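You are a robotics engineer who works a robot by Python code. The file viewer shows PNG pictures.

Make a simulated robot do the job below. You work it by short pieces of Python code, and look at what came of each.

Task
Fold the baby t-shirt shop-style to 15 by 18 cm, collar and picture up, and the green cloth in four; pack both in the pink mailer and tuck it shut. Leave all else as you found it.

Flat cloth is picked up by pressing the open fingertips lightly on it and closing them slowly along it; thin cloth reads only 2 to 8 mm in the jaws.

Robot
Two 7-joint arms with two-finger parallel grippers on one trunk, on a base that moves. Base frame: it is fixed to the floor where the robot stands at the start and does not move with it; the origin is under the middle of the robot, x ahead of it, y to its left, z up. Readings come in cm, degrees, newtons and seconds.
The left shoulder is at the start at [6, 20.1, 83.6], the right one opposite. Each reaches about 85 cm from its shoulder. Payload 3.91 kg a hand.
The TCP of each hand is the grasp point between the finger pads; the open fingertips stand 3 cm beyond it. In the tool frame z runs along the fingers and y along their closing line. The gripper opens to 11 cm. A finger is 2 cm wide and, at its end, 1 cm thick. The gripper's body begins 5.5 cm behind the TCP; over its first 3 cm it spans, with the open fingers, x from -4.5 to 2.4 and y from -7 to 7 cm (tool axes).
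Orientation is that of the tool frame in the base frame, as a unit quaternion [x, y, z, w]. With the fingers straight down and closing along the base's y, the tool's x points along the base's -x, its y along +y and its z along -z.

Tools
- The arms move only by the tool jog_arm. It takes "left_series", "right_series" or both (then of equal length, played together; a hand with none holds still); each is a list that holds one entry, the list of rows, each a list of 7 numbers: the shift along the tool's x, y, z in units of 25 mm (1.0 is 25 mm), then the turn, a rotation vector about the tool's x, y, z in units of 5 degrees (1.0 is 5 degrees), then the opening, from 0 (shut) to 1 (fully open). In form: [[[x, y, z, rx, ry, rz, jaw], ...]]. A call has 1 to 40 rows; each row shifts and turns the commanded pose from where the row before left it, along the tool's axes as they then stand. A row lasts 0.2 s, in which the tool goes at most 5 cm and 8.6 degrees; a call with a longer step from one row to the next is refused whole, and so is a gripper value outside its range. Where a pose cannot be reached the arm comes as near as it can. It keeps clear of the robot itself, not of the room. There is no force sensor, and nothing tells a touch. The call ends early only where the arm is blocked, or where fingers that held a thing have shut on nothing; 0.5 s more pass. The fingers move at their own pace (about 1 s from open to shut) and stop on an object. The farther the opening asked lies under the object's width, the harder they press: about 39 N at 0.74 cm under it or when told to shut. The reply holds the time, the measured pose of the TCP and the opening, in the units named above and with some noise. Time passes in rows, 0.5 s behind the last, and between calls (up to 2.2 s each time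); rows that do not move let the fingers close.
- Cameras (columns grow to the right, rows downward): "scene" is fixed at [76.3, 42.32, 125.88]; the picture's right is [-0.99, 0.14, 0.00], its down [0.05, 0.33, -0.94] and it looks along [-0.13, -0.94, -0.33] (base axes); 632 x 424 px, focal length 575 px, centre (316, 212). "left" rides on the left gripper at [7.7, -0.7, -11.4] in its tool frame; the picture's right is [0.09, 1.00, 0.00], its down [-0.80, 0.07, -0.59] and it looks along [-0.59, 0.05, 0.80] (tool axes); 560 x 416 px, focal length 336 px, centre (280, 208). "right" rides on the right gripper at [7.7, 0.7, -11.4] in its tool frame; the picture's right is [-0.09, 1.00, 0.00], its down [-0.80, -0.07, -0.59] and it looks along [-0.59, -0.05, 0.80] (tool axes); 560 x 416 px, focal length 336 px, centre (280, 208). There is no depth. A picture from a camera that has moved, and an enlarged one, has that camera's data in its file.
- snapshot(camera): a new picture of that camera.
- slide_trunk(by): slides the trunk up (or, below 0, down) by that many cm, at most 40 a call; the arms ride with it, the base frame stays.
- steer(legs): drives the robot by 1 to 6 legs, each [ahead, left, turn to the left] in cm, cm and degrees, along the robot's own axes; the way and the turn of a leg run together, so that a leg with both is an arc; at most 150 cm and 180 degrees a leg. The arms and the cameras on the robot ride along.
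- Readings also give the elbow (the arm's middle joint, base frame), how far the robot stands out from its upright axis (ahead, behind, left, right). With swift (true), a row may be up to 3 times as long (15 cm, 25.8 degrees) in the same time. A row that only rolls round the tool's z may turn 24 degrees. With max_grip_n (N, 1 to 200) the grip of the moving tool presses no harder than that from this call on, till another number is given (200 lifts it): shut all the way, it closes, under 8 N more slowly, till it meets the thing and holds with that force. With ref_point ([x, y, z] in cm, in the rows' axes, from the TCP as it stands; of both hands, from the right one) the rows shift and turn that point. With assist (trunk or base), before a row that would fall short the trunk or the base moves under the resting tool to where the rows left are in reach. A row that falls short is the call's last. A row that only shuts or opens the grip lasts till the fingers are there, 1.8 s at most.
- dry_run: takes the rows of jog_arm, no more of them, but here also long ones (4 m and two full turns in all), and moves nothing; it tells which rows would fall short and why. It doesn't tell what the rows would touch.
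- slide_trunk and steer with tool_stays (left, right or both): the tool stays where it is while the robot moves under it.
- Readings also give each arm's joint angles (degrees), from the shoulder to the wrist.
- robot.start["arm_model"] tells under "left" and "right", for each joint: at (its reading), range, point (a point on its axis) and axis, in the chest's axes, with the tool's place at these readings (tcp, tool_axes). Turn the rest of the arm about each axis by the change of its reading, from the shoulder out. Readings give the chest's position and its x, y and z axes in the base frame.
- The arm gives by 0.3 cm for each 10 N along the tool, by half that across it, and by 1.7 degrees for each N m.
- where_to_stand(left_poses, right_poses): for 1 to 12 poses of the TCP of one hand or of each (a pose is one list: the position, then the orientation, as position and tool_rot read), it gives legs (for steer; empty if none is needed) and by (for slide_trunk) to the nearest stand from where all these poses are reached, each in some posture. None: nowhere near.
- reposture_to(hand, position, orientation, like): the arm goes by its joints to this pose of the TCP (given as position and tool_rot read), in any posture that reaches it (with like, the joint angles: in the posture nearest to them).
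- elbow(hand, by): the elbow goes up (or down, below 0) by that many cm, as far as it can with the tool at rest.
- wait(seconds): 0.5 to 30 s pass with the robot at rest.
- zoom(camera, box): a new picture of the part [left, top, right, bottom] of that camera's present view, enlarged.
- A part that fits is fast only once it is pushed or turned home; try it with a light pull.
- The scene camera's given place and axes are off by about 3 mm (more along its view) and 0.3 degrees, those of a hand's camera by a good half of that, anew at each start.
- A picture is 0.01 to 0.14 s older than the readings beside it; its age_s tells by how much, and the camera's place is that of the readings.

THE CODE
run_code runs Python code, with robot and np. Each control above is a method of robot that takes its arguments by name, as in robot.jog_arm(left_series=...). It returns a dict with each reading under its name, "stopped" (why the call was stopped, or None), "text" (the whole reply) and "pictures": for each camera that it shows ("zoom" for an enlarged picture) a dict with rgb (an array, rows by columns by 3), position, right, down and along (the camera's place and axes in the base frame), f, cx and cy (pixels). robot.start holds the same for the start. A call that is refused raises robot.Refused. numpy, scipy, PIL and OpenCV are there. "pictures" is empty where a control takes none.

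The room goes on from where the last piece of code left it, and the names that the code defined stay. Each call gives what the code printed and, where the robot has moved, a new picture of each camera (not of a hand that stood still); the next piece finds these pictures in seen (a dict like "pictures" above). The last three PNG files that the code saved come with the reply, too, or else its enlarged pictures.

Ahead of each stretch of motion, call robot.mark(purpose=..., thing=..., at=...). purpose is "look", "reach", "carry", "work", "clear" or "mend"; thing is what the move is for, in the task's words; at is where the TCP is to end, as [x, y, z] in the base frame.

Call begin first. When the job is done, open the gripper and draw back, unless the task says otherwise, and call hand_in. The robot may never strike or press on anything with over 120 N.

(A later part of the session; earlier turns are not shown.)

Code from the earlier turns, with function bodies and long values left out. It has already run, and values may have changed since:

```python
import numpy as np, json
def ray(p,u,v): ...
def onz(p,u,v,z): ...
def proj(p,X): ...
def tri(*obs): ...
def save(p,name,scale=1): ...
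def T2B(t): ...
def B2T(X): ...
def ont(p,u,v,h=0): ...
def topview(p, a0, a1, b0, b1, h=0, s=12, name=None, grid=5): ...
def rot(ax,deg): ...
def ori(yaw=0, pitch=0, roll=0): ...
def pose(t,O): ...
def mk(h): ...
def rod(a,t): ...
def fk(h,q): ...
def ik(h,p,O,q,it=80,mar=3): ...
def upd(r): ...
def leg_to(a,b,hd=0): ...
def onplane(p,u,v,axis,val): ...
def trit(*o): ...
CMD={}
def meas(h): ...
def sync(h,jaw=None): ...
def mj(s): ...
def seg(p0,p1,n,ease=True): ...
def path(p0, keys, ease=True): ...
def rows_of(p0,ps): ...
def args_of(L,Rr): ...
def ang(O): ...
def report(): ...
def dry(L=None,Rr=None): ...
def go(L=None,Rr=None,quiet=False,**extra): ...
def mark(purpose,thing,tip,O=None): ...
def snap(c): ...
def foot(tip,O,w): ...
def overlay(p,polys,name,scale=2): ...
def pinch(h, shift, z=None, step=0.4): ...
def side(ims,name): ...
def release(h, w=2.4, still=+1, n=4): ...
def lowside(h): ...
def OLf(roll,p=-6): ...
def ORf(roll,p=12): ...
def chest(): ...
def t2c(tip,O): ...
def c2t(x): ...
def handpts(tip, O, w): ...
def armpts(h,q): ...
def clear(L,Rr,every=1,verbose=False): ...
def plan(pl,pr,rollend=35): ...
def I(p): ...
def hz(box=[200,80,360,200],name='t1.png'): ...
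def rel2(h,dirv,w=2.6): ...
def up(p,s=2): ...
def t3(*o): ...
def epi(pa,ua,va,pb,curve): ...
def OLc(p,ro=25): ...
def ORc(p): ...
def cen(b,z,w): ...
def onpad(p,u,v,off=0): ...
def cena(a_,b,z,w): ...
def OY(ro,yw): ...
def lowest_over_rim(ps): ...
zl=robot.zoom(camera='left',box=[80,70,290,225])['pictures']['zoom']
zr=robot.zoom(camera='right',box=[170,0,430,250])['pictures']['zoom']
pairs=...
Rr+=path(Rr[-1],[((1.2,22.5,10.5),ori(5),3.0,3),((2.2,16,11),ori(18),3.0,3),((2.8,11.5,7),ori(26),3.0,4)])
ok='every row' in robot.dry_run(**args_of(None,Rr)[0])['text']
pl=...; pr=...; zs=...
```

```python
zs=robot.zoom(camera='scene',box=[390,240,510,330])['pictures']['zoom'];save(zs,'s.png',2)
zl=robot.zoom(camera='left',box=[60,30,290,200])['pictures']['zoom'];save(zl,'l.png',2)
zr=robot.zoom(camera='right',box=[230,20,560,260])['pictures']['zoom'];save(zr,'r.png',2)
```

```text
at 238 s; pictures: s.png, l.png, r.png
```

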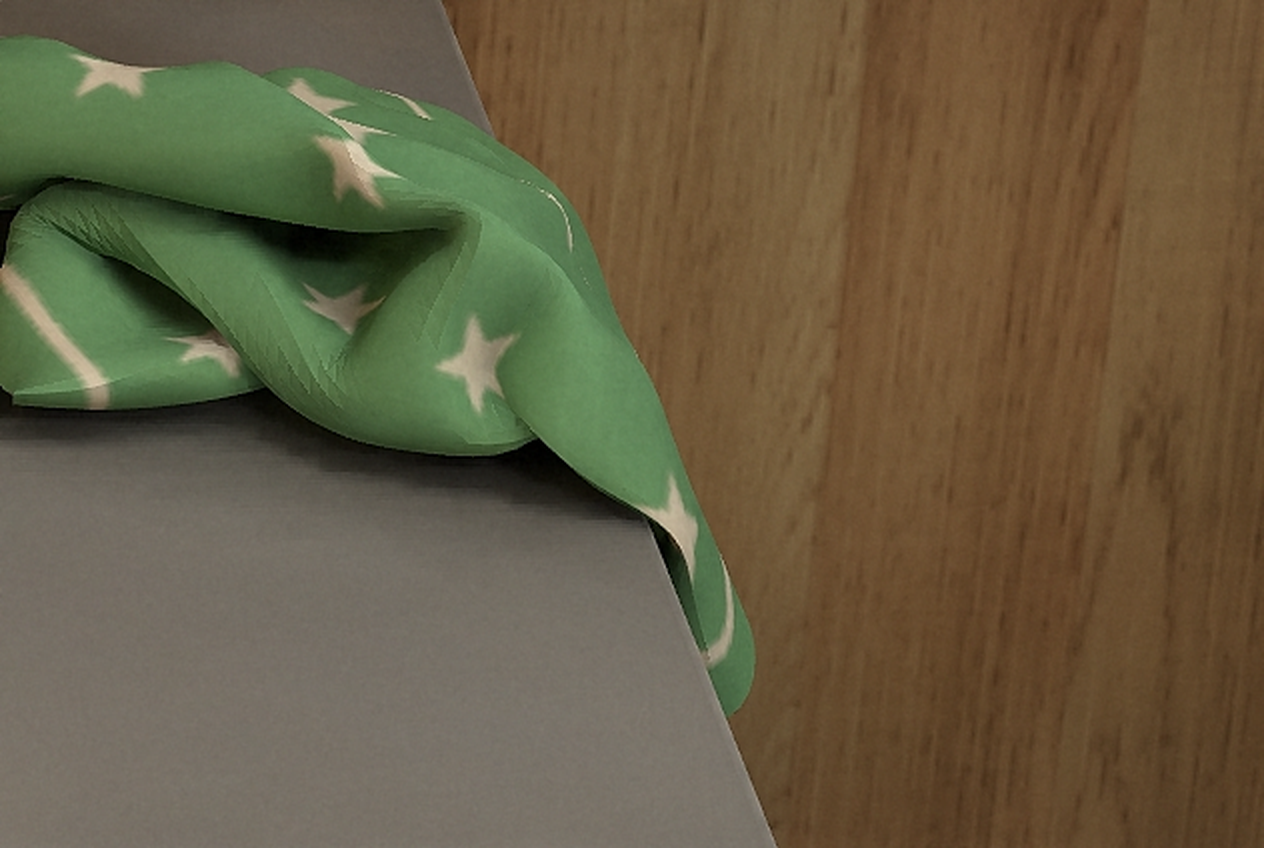

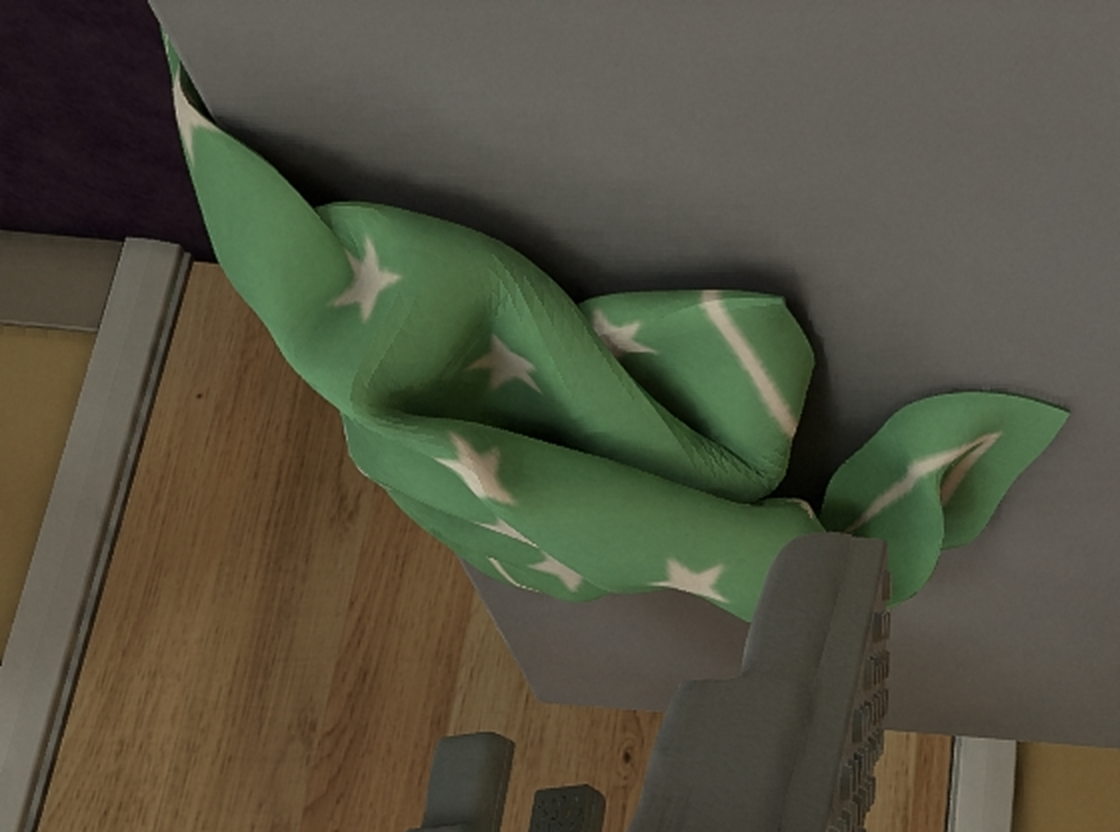

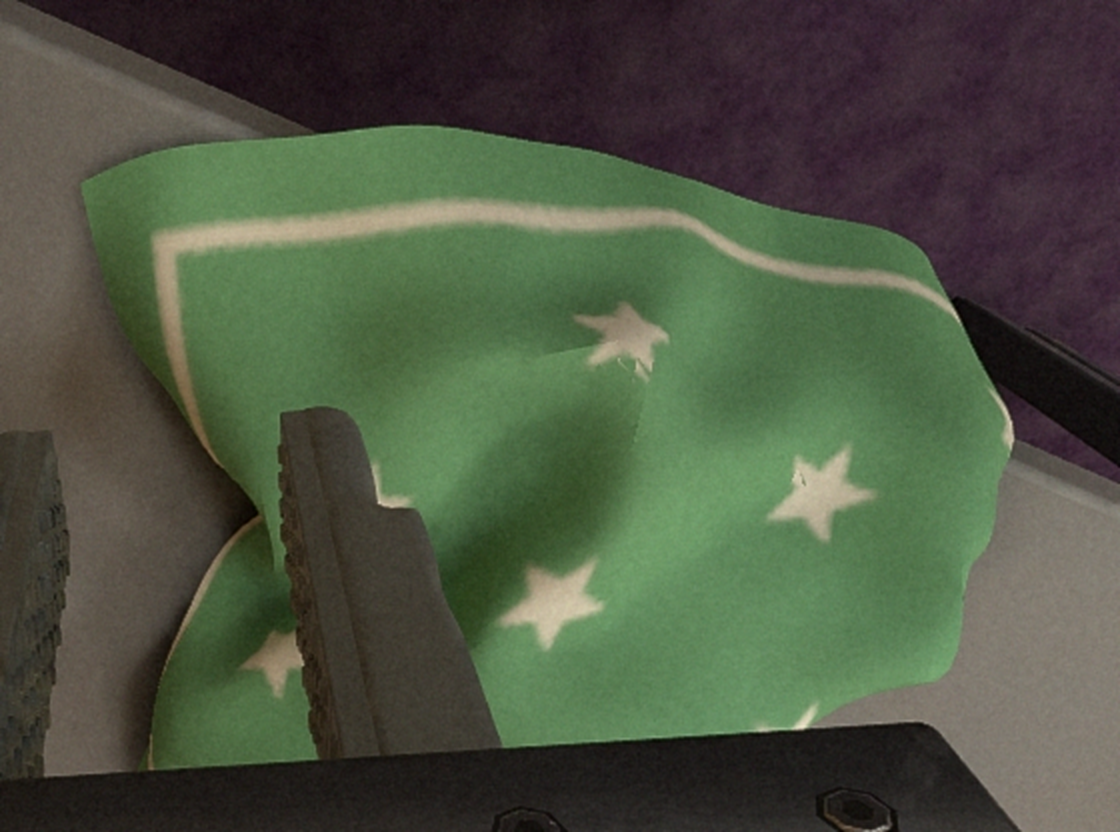

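```python
def tl(O,deg): return O@rot([0,1,0],deg)
OX=tl(ori(-108),-5);OY=tl(ori(41),-5)
L=path(CMD['left'],[((16.5,30,12),ori(-98,0,-20),3.2,5),((16.0,20.4,4),OX,3.0,6)])
Rr=path(CMD['right'],[((2.2,11.2,3.5),OY,3.0,8)])
dry(L,Rr);clear(L,Rr,2)
ok='every row' in robot.dry_run(**args_of(L,Rr)[0])['text']
if ok:
    mark('reach','green cloth',(16.0,20.4,0),OX)
    go(L,Rr)
    pl=snap('left');pr=snap('right')
    side([topview(pl,10,22,14,26,0.15,45,None,1),topview(pr,-3,9,5,17,0.15,45,None,1)],'t1.png')
```

```text
left_series 11 rows; max step 3.5 cm 3.4 deg
right_series 11 rows; max step 0.7 cm 2.0 deg
every row is in reach
arm gap [24.1 19.9 14.8 11.3  8.3  6.6] q [-29.  64.   4.  74. -20.  54. -62.] [ 28.  31.  32. 130. -63.  37.  15.]
t 241.5
left tip [16.04 20.53  3.83] err [ 0.04  0.13 -0.17] rot err 0.3 w 2.96 q [-28.9, 63.3, 4.9, 74.6, -20.8, 53.7, -62.4]
right tip [ 2.23 11.19  3.43] err [ 0.03 -0.01 -0.07] rot err 0.2 w 3.04 q [28.1, 31.1, 33.4, 130.2, -63.8, 37.8, 16.3]
at 241 s; pictures: scene, right, left, t1.png
```

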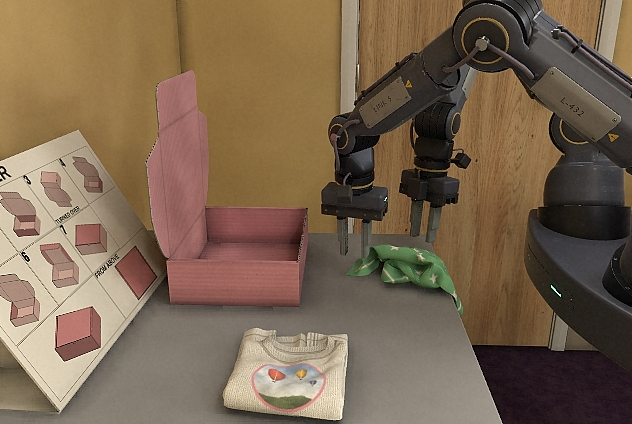

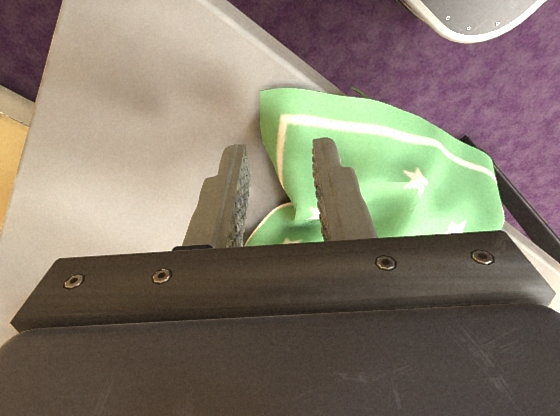

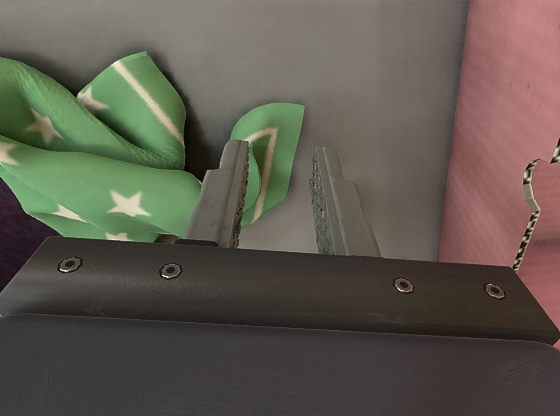

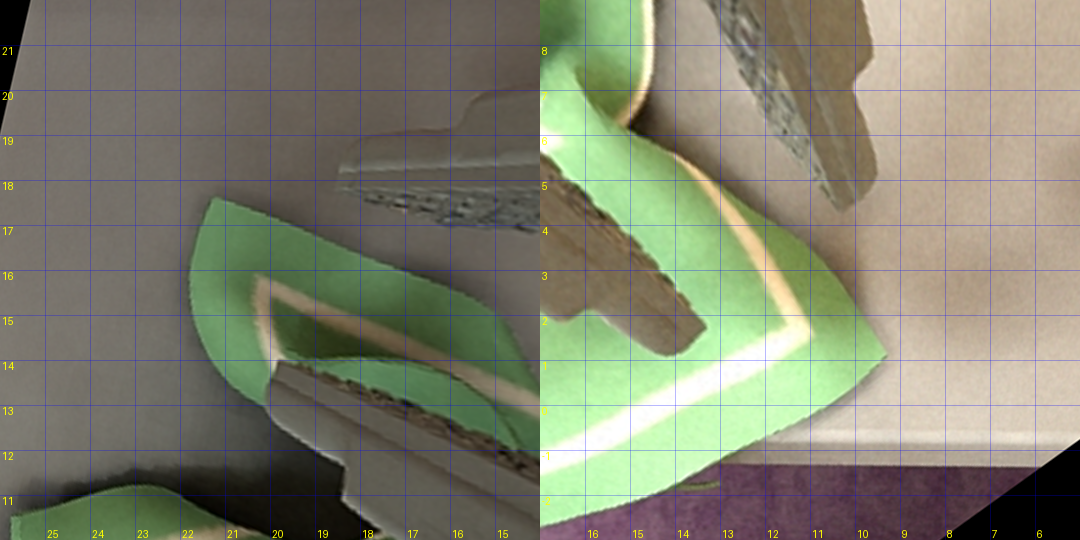

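```python
OX=tl(ori(-110),-5);OY=tl(ori(35),-5)
L=path(CMD['left'],[((15.8,20.0,1.2),OX,3.4,2),((15.75,19.95,-0.08),OX,3.4,3)])
Rr=path(CMD['right'],[((1.8,11.35,1.2),OY,3.4,2),((1.75,11.4,-0.1),OY,3.4,3)])
def pinch_from(p,shift=(0,0,0),z=None):
    keep=CMD['left'];CMD['left']=p;out=pinch('left',shift,z);CMD['left']=keep;return out
L+=[L[-1]];Rr+=[Rr[-1]]
L+=pinch_from(L[-1]);Rr+=pinch_from(Rr[-1])
L+=path(L[-1],[((15.5,21,4.5),tl(ori(-110),-8),0,4)]);Rr+=path(Rr[-1],[((2.6,10.2,4.5),tl(ori(40),-8),0,4)])
dry(L,Rr);clear(L,Rr,3)
ok='every row' in robot.dry_run(**args_of(L,Rr)[0])['text']
if ok:
    mark('reach','green cloth',(15.75,19.95,0),OX)
    go(L,Rr)
    hz([190,60,370,200])
```

```text
left_series 20 rows; max step 1.6 cm 1.0 deg
right_series 20 rows; max step 1.7 cm 3.0 deg
every row is in reach
arm gap [6.5 6.3 6.2 6.2 6.2 6.2 7.7] q [-26.  61.   7.  77. -20.  52. -66.] [ 32.  28.  35. 131. -61.  35.  12.]
t 251.0
left tip [15.47 21.09  4.4 ] err [-0.03  0.09 -0.1 ] rot err 0.4 w 0.2 q [-26.3, 61.3, 7.1, 77.2, -20.4, 52.5, -65.5]
right tip [ 2.57 10.26  4.53] err [-0.03  0.06  0.03] rot err 0.5 w 0.23 q [31.6, 27.0, 33.8, 131.4, -60.8, 33.9, 11.8]
at 251 s; pictures: scene, right, left, t1.png
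```

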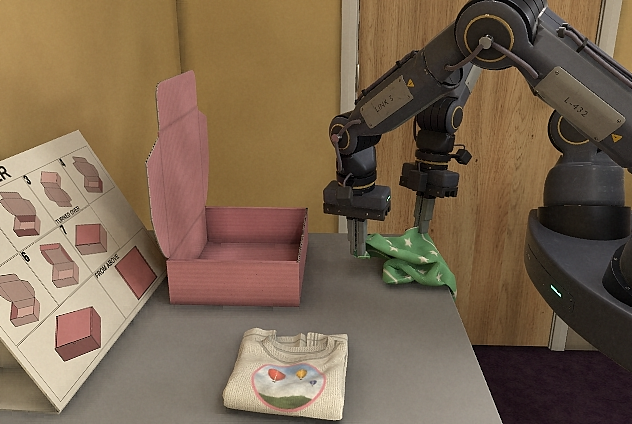

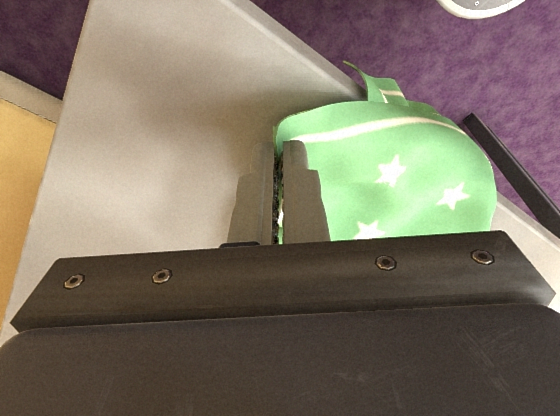

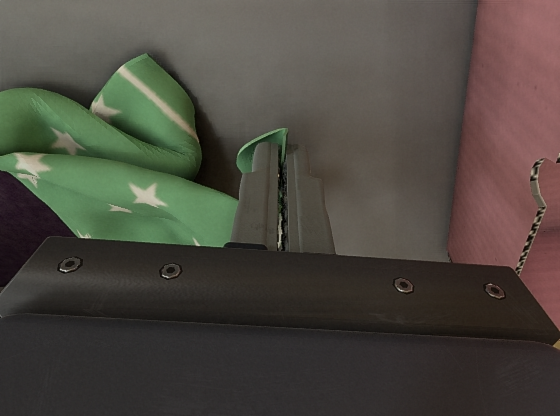

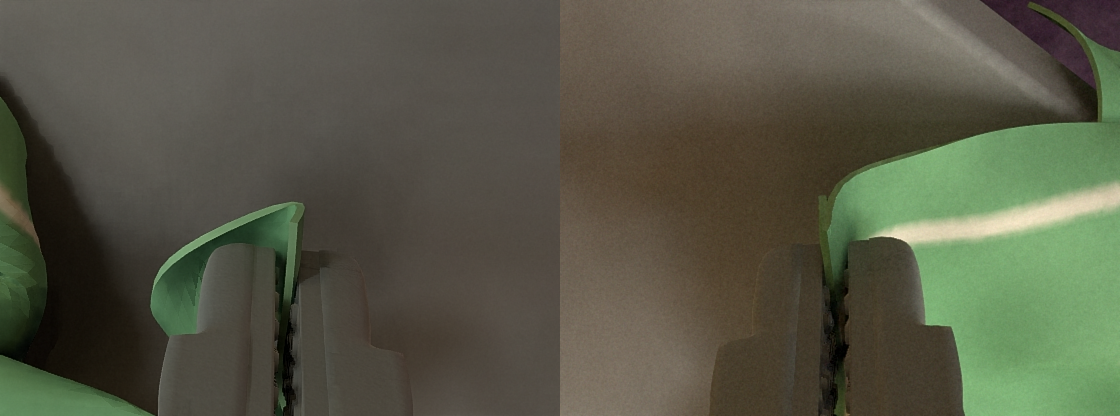

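```python
def pair(c,z,ang,D,pitch=0,yl=None,yr=None,tilt=-4):
    # ang: direction right->left hand, degrees from +b toward +a
    u=np.array([np.sin(np.radians(ang)),np.cos(np.radians(ang)),0]);c=np.array([c[0],c[1],z],float)
    yl=-90-ang if yl is None else yl;yr=90-ang if yr is None else yr
    return (c+u*D/2,tl(ori(yl,pitch),tilt)),(c-u*D/2,tl(ori(yr,pitch),tilt))
K=[(pair((8,14.5),12,36,19.0,2,-108,52,-7),4),(pair((5.5,12.5),23,15,20.6,8,-98,73,-5),5),(pair((3,10.2),35.5,0,21.2,14),7)]
L=path(CMD['left'],[(k[0][0],k[0][1],0,n) for k,n in K]);Rr=path(CMD['right'],[(k[1][0],k[1][1],0,n) for k,n in K])
print(np.round([np.linalg.norm(a[0]-b[0]) for a,b in zip(L,Rr)],1))
dry(L,Rr);clear(L,Rr,3)
```

```text
[17.1 17.7 18.4 19.  19.3 19.6 19.9 20.3 20.6 20.9 21.  21.1 21.2 21.2
 21.2 21.2]
left_series 16 rows; max step 2.6 cm 2.4 deg
right_series 16 rows; max step 2.7 cm 4.3 deg
every row is in reach
arm gap [ 8.4 10.5 11.5 12.6 13.  13.1] q [-54.  26.   5.  81. -23.  80. -29.] [  53.  -17.   38.   99.   -1.   77. -107.]
at 251 s; pictures: scene
```

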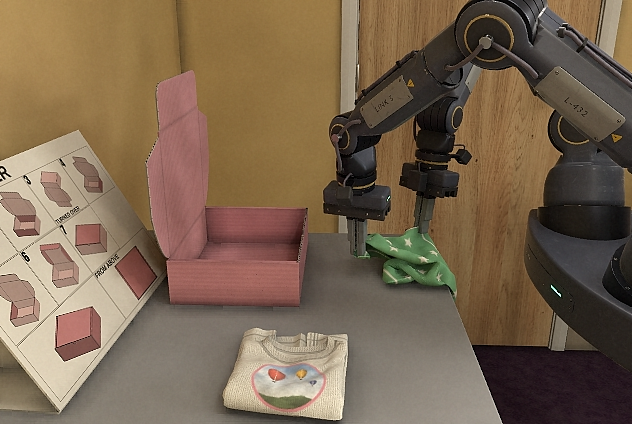

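```python
mark('work','green cloth',L[-1][0],L[-1][1])
go(L,Rr)
zs=robot.zoom(camera='scene',box=[290,60,590,300])['pictures']['zoom'];save(zs,'s.png',2)
```

```text
t 254.9
left tip [ 2.91 20.74 35.49] err [-0.09 -0.06 -0.01] rot err 0.3 w 0.2 q [-54.4, 25.9, 4.1, 81.2, -22.1, 79.6, -29.7]
right tip [ 3.   -0.22 35.54] err [0.   0.18 0.04] rot err 0.3 w 0.23 q [52.8, -17.0, 38.2, 98.5, -0.8, 77.3, -106.9]
at 256 s; pictures: scene, right, left, s.png
```

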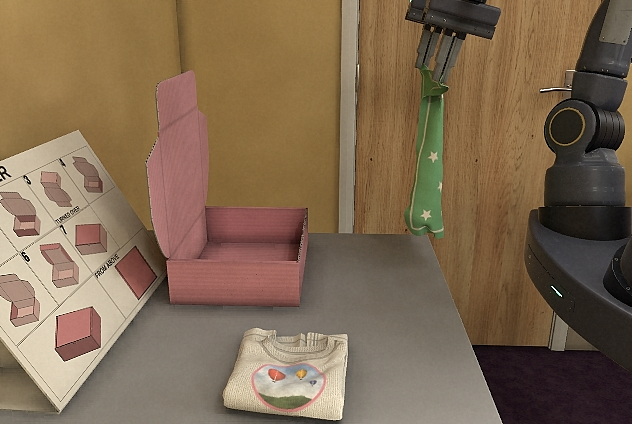

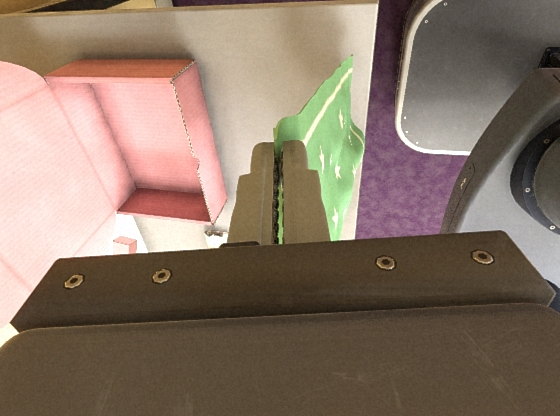

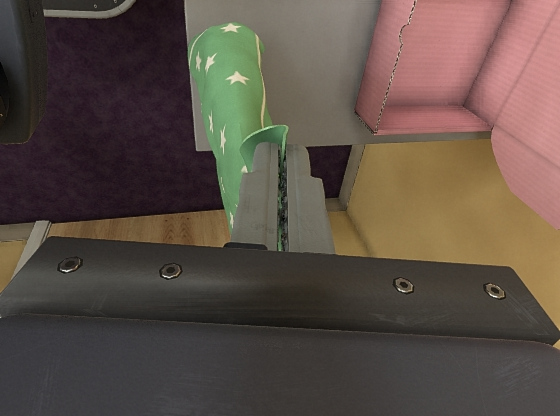

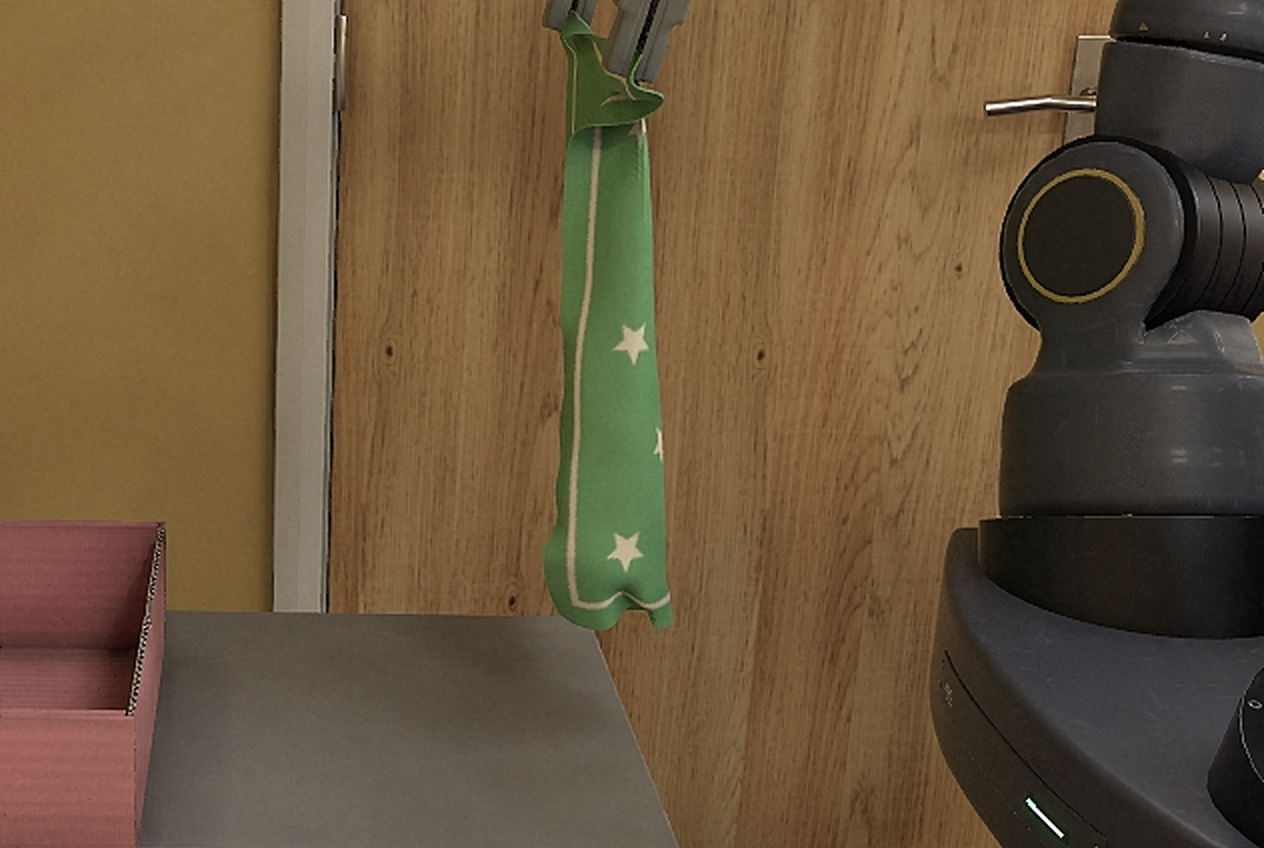

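```python
zs=robot.zoom(camera='scene',box=[380,40,485,110])['pictures']['zoom'];save(zs,'s.png',2)
zl=robot.zoom(camera='left',box=[130,10,370,190])['pictures']['zoom'];save(zl,'l.png',2)
zr=robot.zoom(camera='right',box=[200,40,460,240])['pictures']['zoom'];save(zr,'r.png',2)
```

```text
at 259 s; pictures: s.png, l.png, r.png
```

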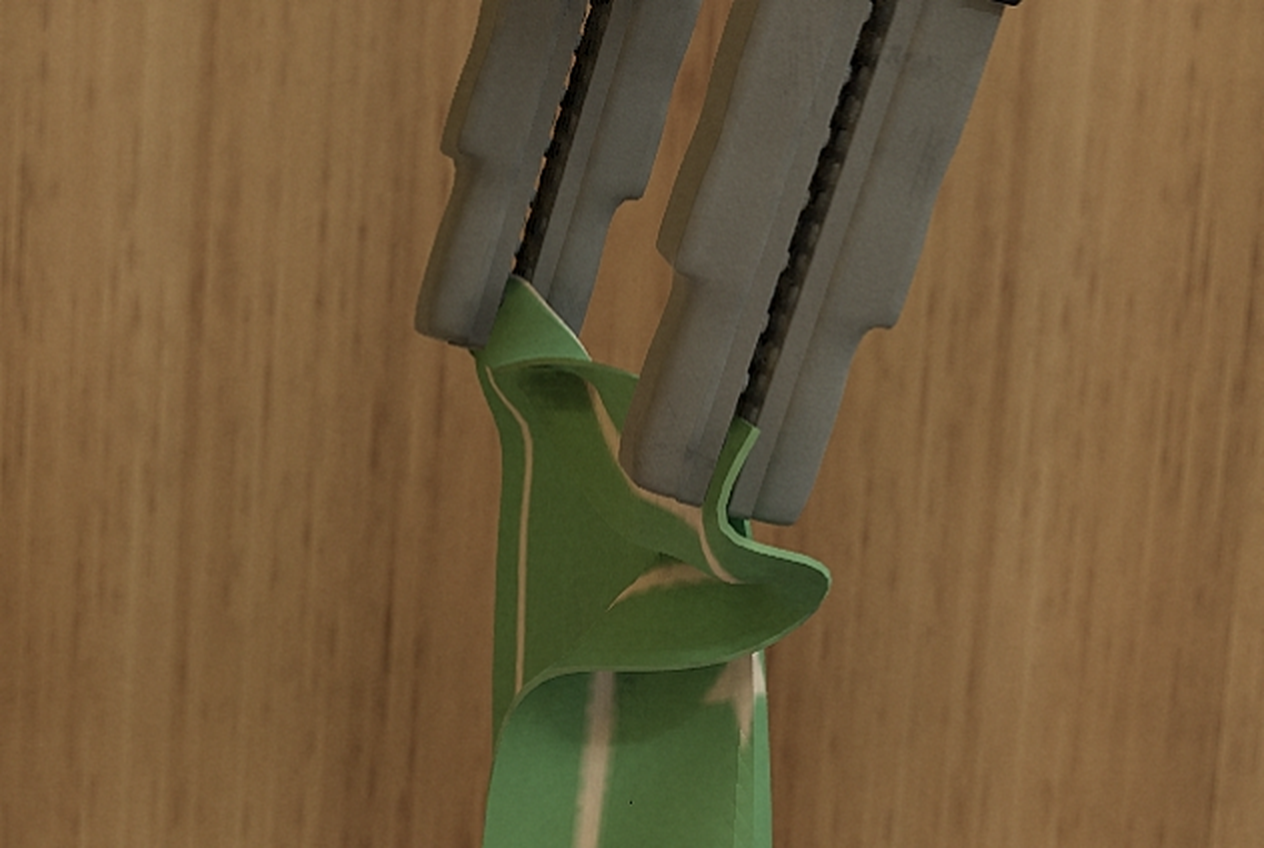

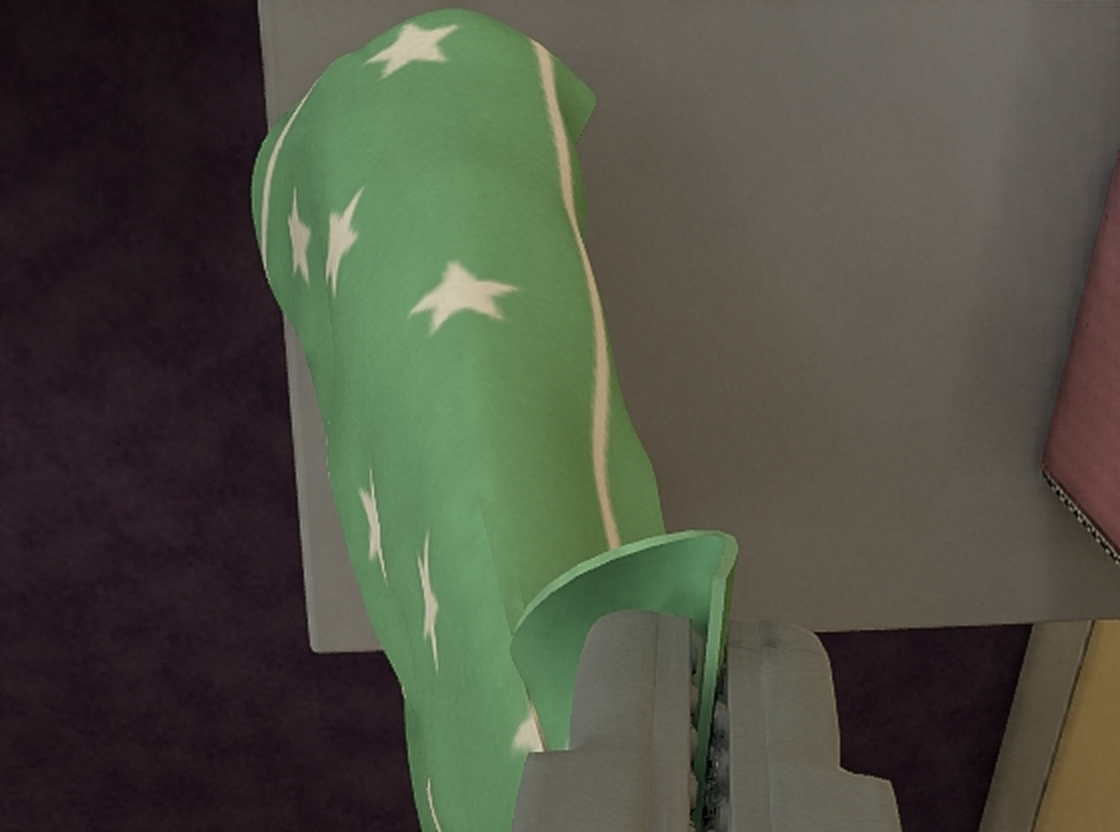

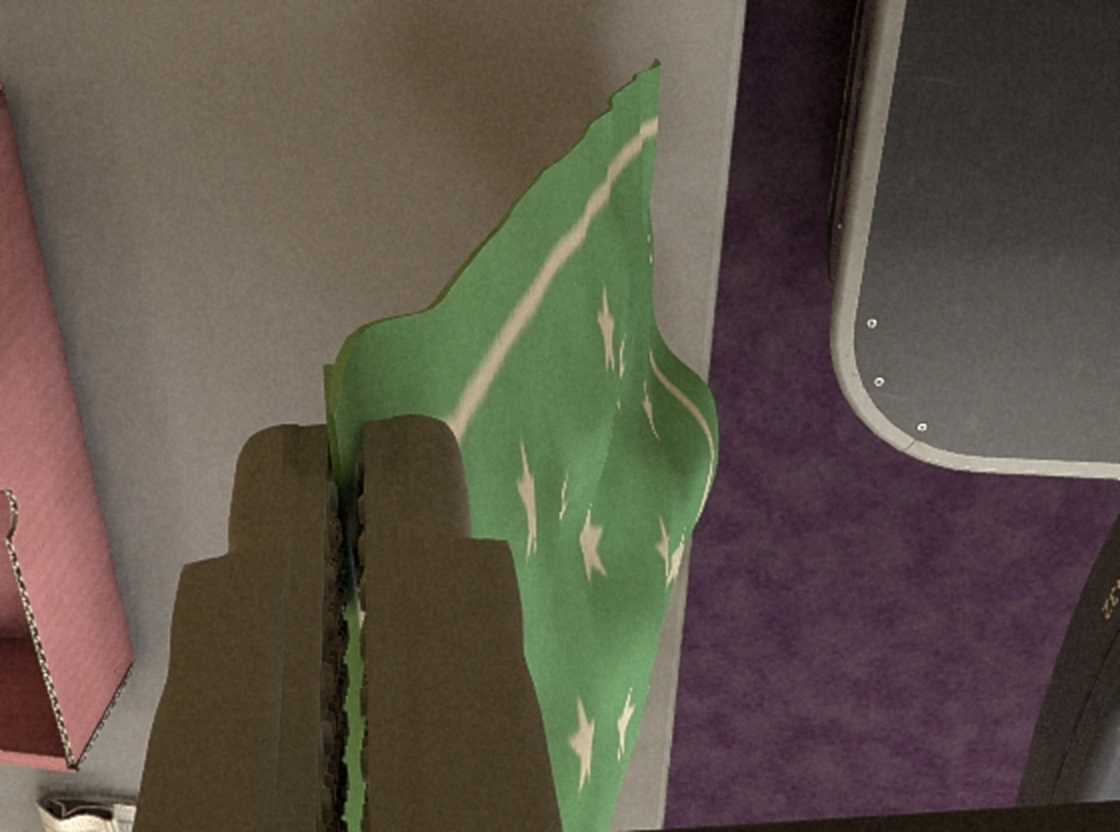

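```python
K=[(pair((3,10.2),37.5,0,22.2,6,tilt=-4),3)]
L=path(CMD['left'],[(k[0][0],k[0][1],0,n) for k,n in K]);Rr=path(CMD['right'],[(k[1][0],k[1][1],0,n) for k,n in K])
ok='every row' in robot.dry_run(**args_of(L,Rr)[0])['text'];print(ok)
if ok:
    go(L,Rr)
    zs=robot.zoom(camera='scene',box=[380,25,485,95])['pictures']['zoom'];save(zs,'s.png',2)
    zs2=robot.zoom(camera='scene',box=[290,50,590,290])['pictures']['zoom'];save(zs2,'s2.png',2)
```

```text
True
t 259.8
left tip [ 2.88 20.86 37.53] err [-0.12 -0.44  0.03] rot err 0.9 w 0.2 q [-51.3, 28.4, 5.1, 72.7, -16.1, 88.3, -33.9]
right tip [ 3.07 -0.43 37.56] err [0.07 0.47 0.06] rot err 0.8 w 0.23 q [53.7, -9.8, 45.4, 89.0, -7.3, 89.4, -100.0]
at 261 s; pictures: scene, right, left, s.png, s2.png
```

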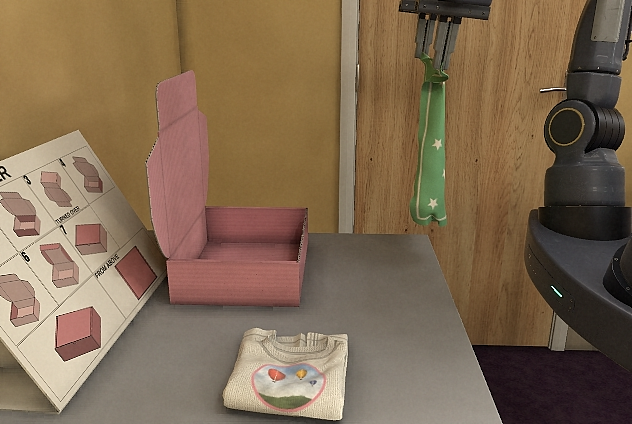

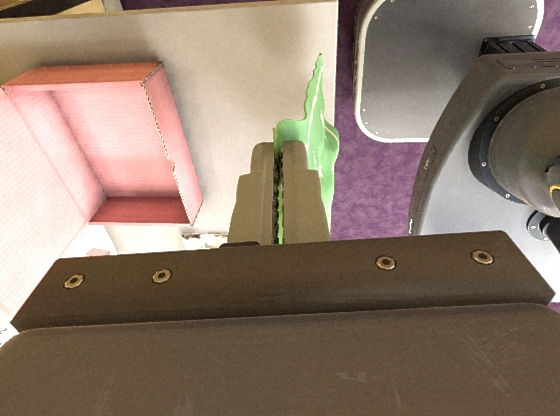

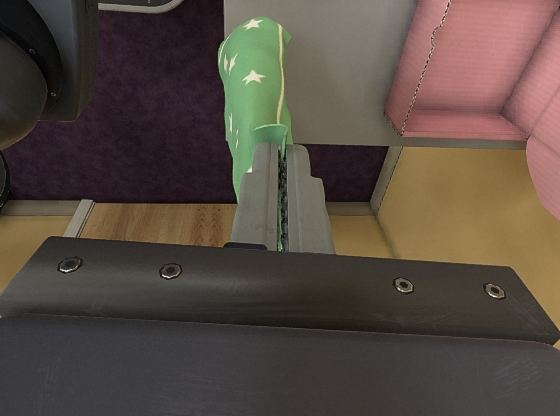

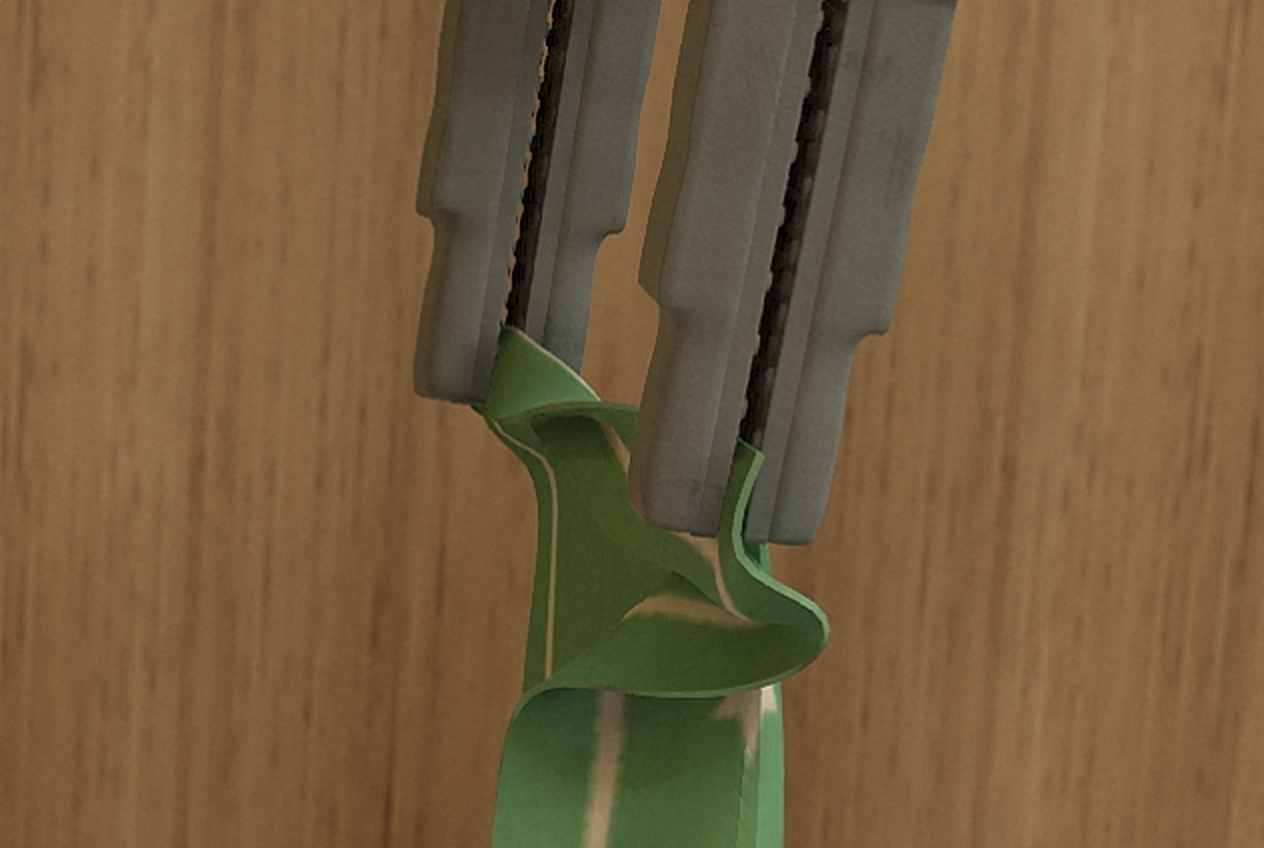

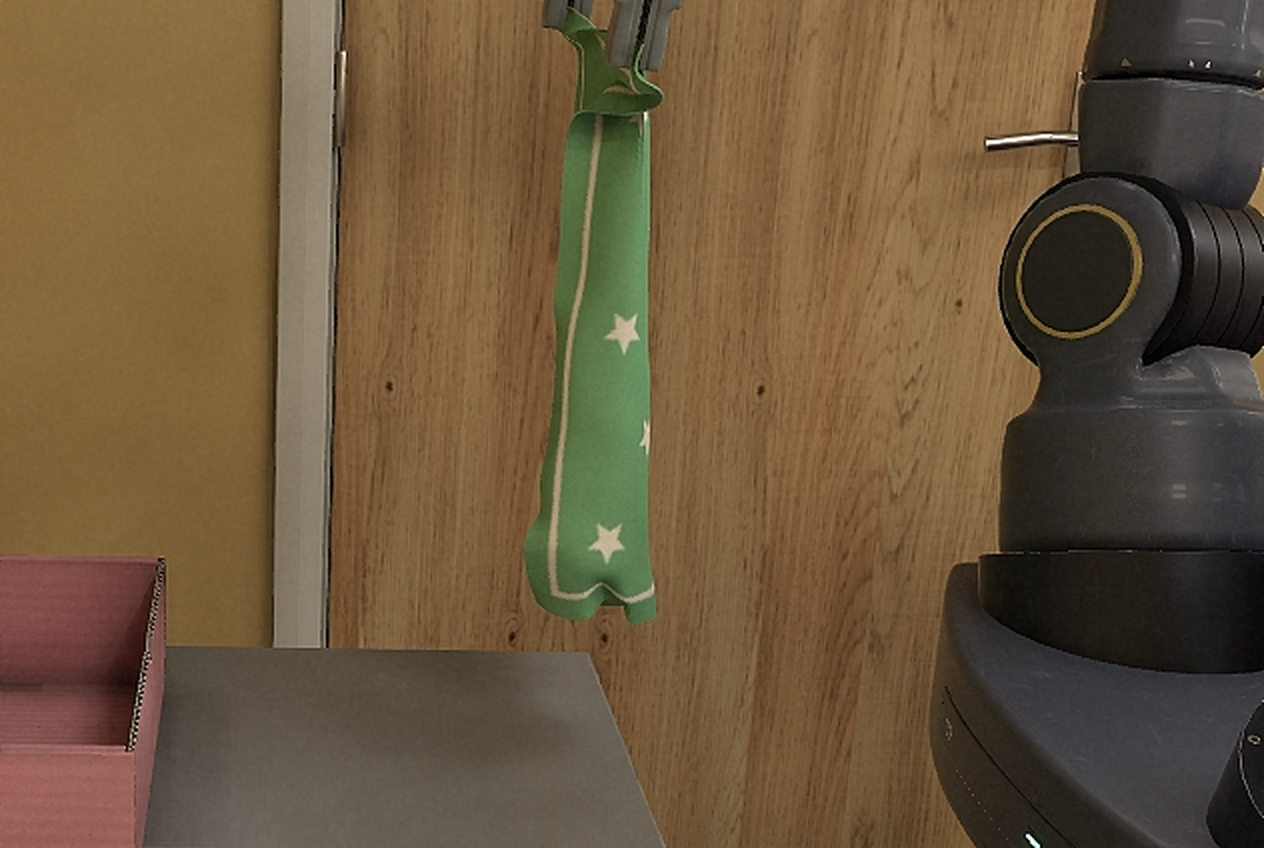

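```python
def pair2(c,dip,D,pitch,rl=0,rr=0):
    u=np.array([0,np.cos(np.radians(dip)),-np.sin(np.radians(dip))]);c=np.array(c,float)
    return (c+u*D/2,ori(-90,pitch,rl)),(c-u*D/2,ori(90,pitch,rr))
K=[(pair2((3,10.2,38),12,21.0,14,-3,3),2),(pair2((3,10.2,39),35,20.4,28,-4,-6),3)]
L=path(CMD['left'],[(k[0][0],k[0][1],0,n) for k,n in K]);Rr=path(CMD['right'],[(k[1][0],k[1][1],0,n) for k,n in K])
print(np.round([np.linalg.norm(a[0]-b[0]) for a,b in zip(L,Rr)],1))
dry(L,Rr);clear(L,Rr,1)
ok='every row' in robot.dry_run(**args_of(L,Rr)[0])['text'];print(ok)
if ok:
    mark('mend','green cloth',L[-1][0],L[-1][1])
    go(L,Rr)
    zs=robot.zoom(camera='scene',box=[360,10,510,130])['pictures']['zoom'];save(zs,'s.png',2)
```

```text
[21.7 21.  20.5 20.3 20.4]
left_series 5 rows; max step 1.4 cm 4.7 deg
right_series 5 rows; max step 2.1 cm 5.5 deg
every row is in reach
arm gap [13.4 12.1 10.4  8.2  7. ] q [-63.  26.   1.  91. -35.  68. -15.] [  49.  -28.   38.   93.   -1.   76. -105.]
True
t 262.2
left tip [ 2.9  18.51 33.24] err [-0.1  -0.04  0.09] rot err 0.4 w 0.2 q [-62.4, 25.9, 1.9, 90.8, -35.2, 68.4, -15.4]
right tip [ 2.93  1.97 44.82] err [-0.07  0.12 -0.03] rot err 0.1 w 0.23 q [48.7, -28.5, 38.5, 93.6, -1.1, 76.1, -105.1]
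at 263 s; pictures: scene, right, left, s.png
```

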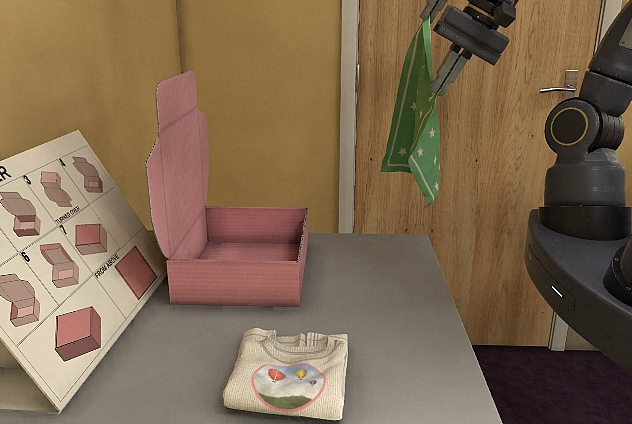

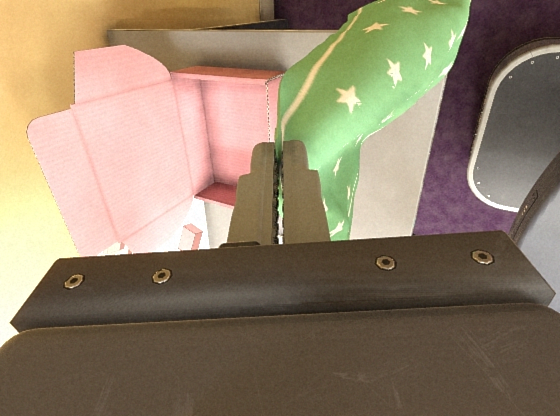

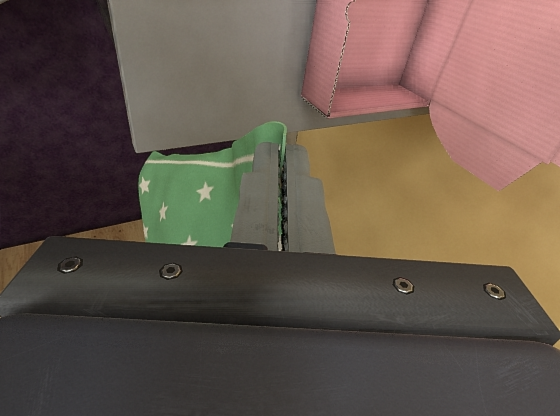

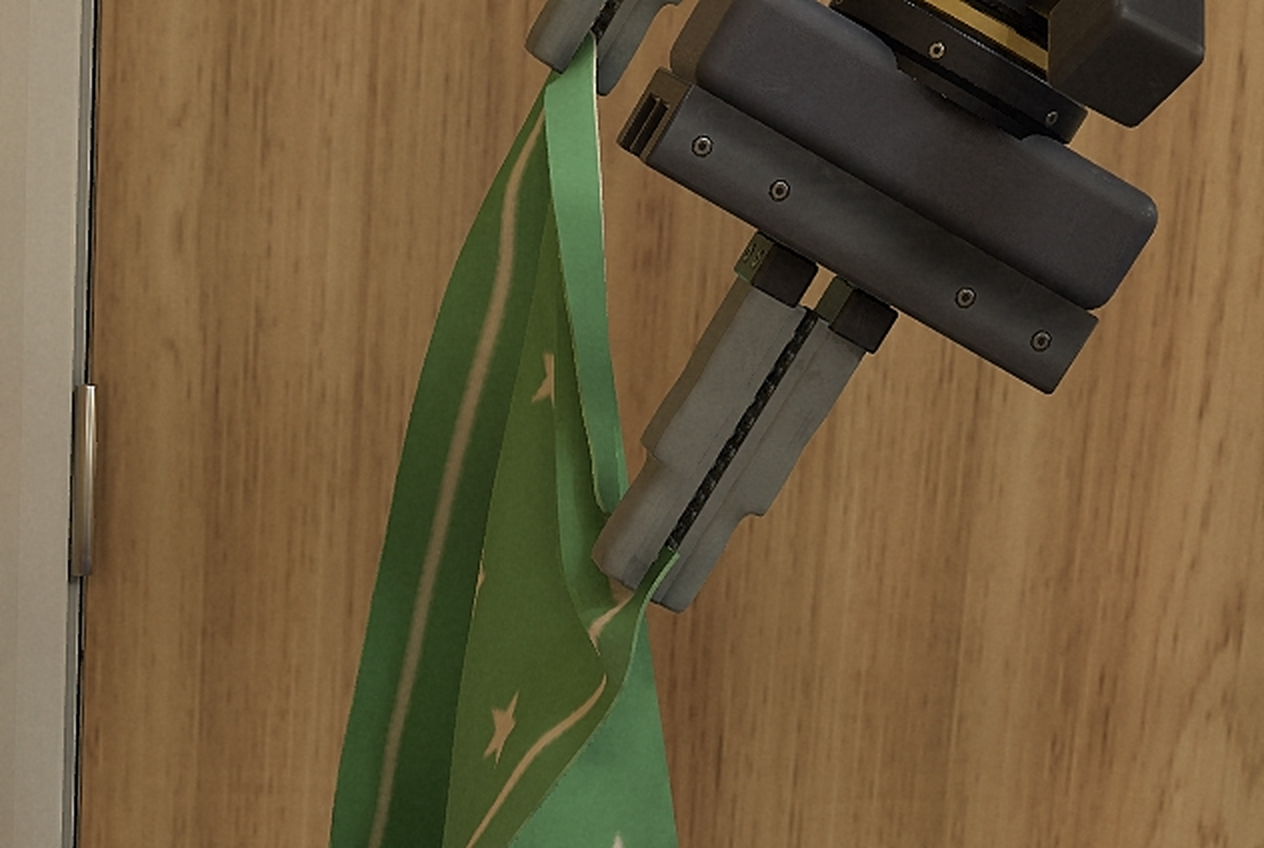

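```python
K=[(pair2((2.6,10.2,37.5),15,20.4,20,0,-3),3),(pair2((2.2,10.2,36),0,20.9,14,1,-1),3)]
L=path(CMD['left'],[(k[0][0],k[0][1],0,n) for k,n in K]);Rr=path(CMD['right'],[(k[1][0],k[1][1],0,n) for k,n in K])
print(np.round([np.linalg.norm(a[0]-b[0]) for a,b in zip(L,Rr)],1))
ok='every row' in robot.dry_run(**args_of(L,Rr)[0])['text'];print(ok)
if ok:
    mark('work','green cloth',L[-1][0],L[-1][1])
    go(L,Rr)
    zs2=robot.zoom(camera='scene',box=[290,50,590,290])['pictures']['zoom'];save(zs2,'s2.png',2)
```

```text
[20.3 20.2 20.4 20.5 20.7 20.9]
True
t 268.3
left tip [ 2.2  20.68 35.94] err [ 0.    0.03 -0.06] rot err 0.3 w 0.2 q [-57.1, 28.6, 3.8, 77.8, -24.4, 85.7, -28.0]
right tip [ 2.21 -0.14 35.93] err [ 0.01  0.11 -0.07] rot err 0.3 w 0.23 q [52.5, -20.0, 40.1, 100.3, -4.4, 76.4, -104.1]
at 269 s; pictures: scene, right, left, s2.png
```

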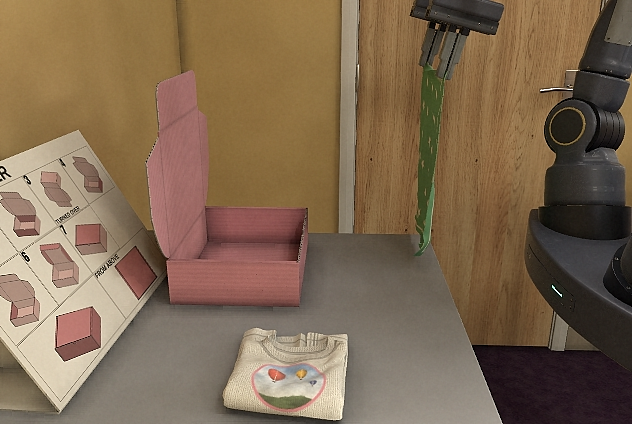

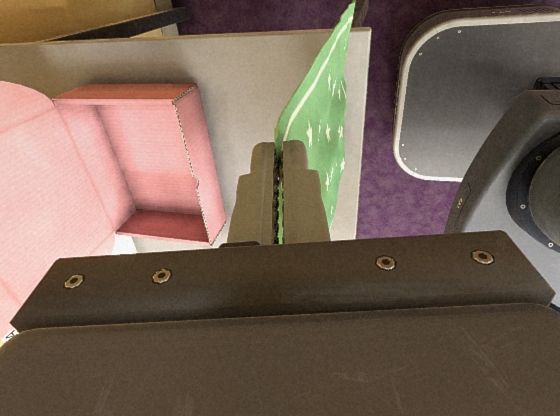

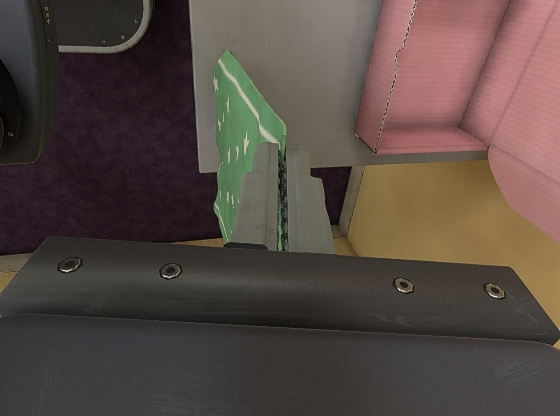

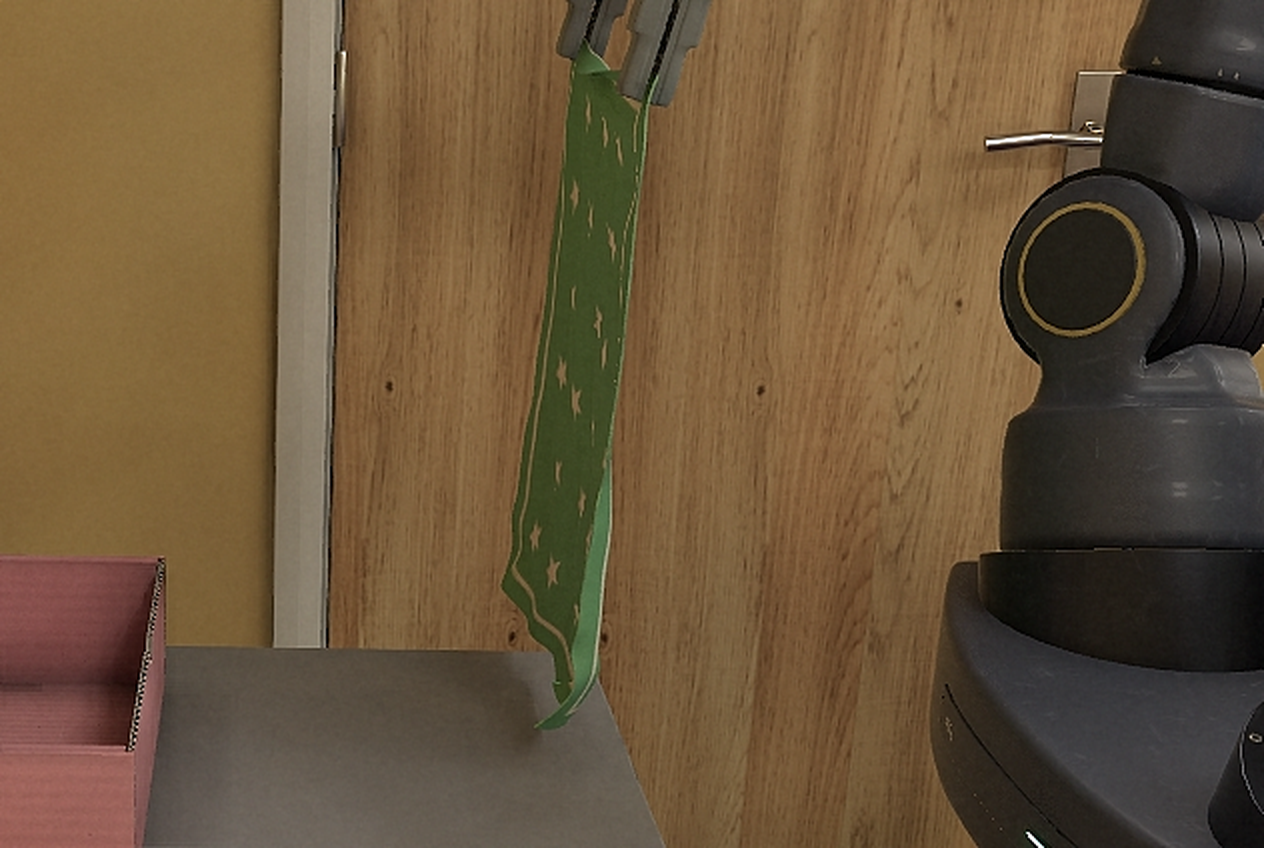

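```python
print('R corner',onplane(zs2,502/2,585/2,1,-2.2),'L corner',onplane(zs2,537/2,727/2,1,22.2),'L side',onplane(zs2,598/2,660/2,1,22.5), 'mid',onplane(zs2,555/2,690/2,1,15))
print('tips',onplane(zs2,572/2,60/2,1,-0.2),onplane(zs2,648/2,105/2,1,21.7))
zs3=robot.zoom(camera='scene',box=[380,190,485,270])['pictures']['zoom'];save(zs3,'s.png',2)
```

```text
R corner [ 5.33 -2.2   3.43] L corner [ 6.16 22.2   4.38] L side [ 3.37 22.5   8.22] mid [ 4.27 15.    3.47]
tips [ 3.21 -0.2  35.55] [ 2.72 21.7  35.45]
at 272 s; pictures: s.png
```

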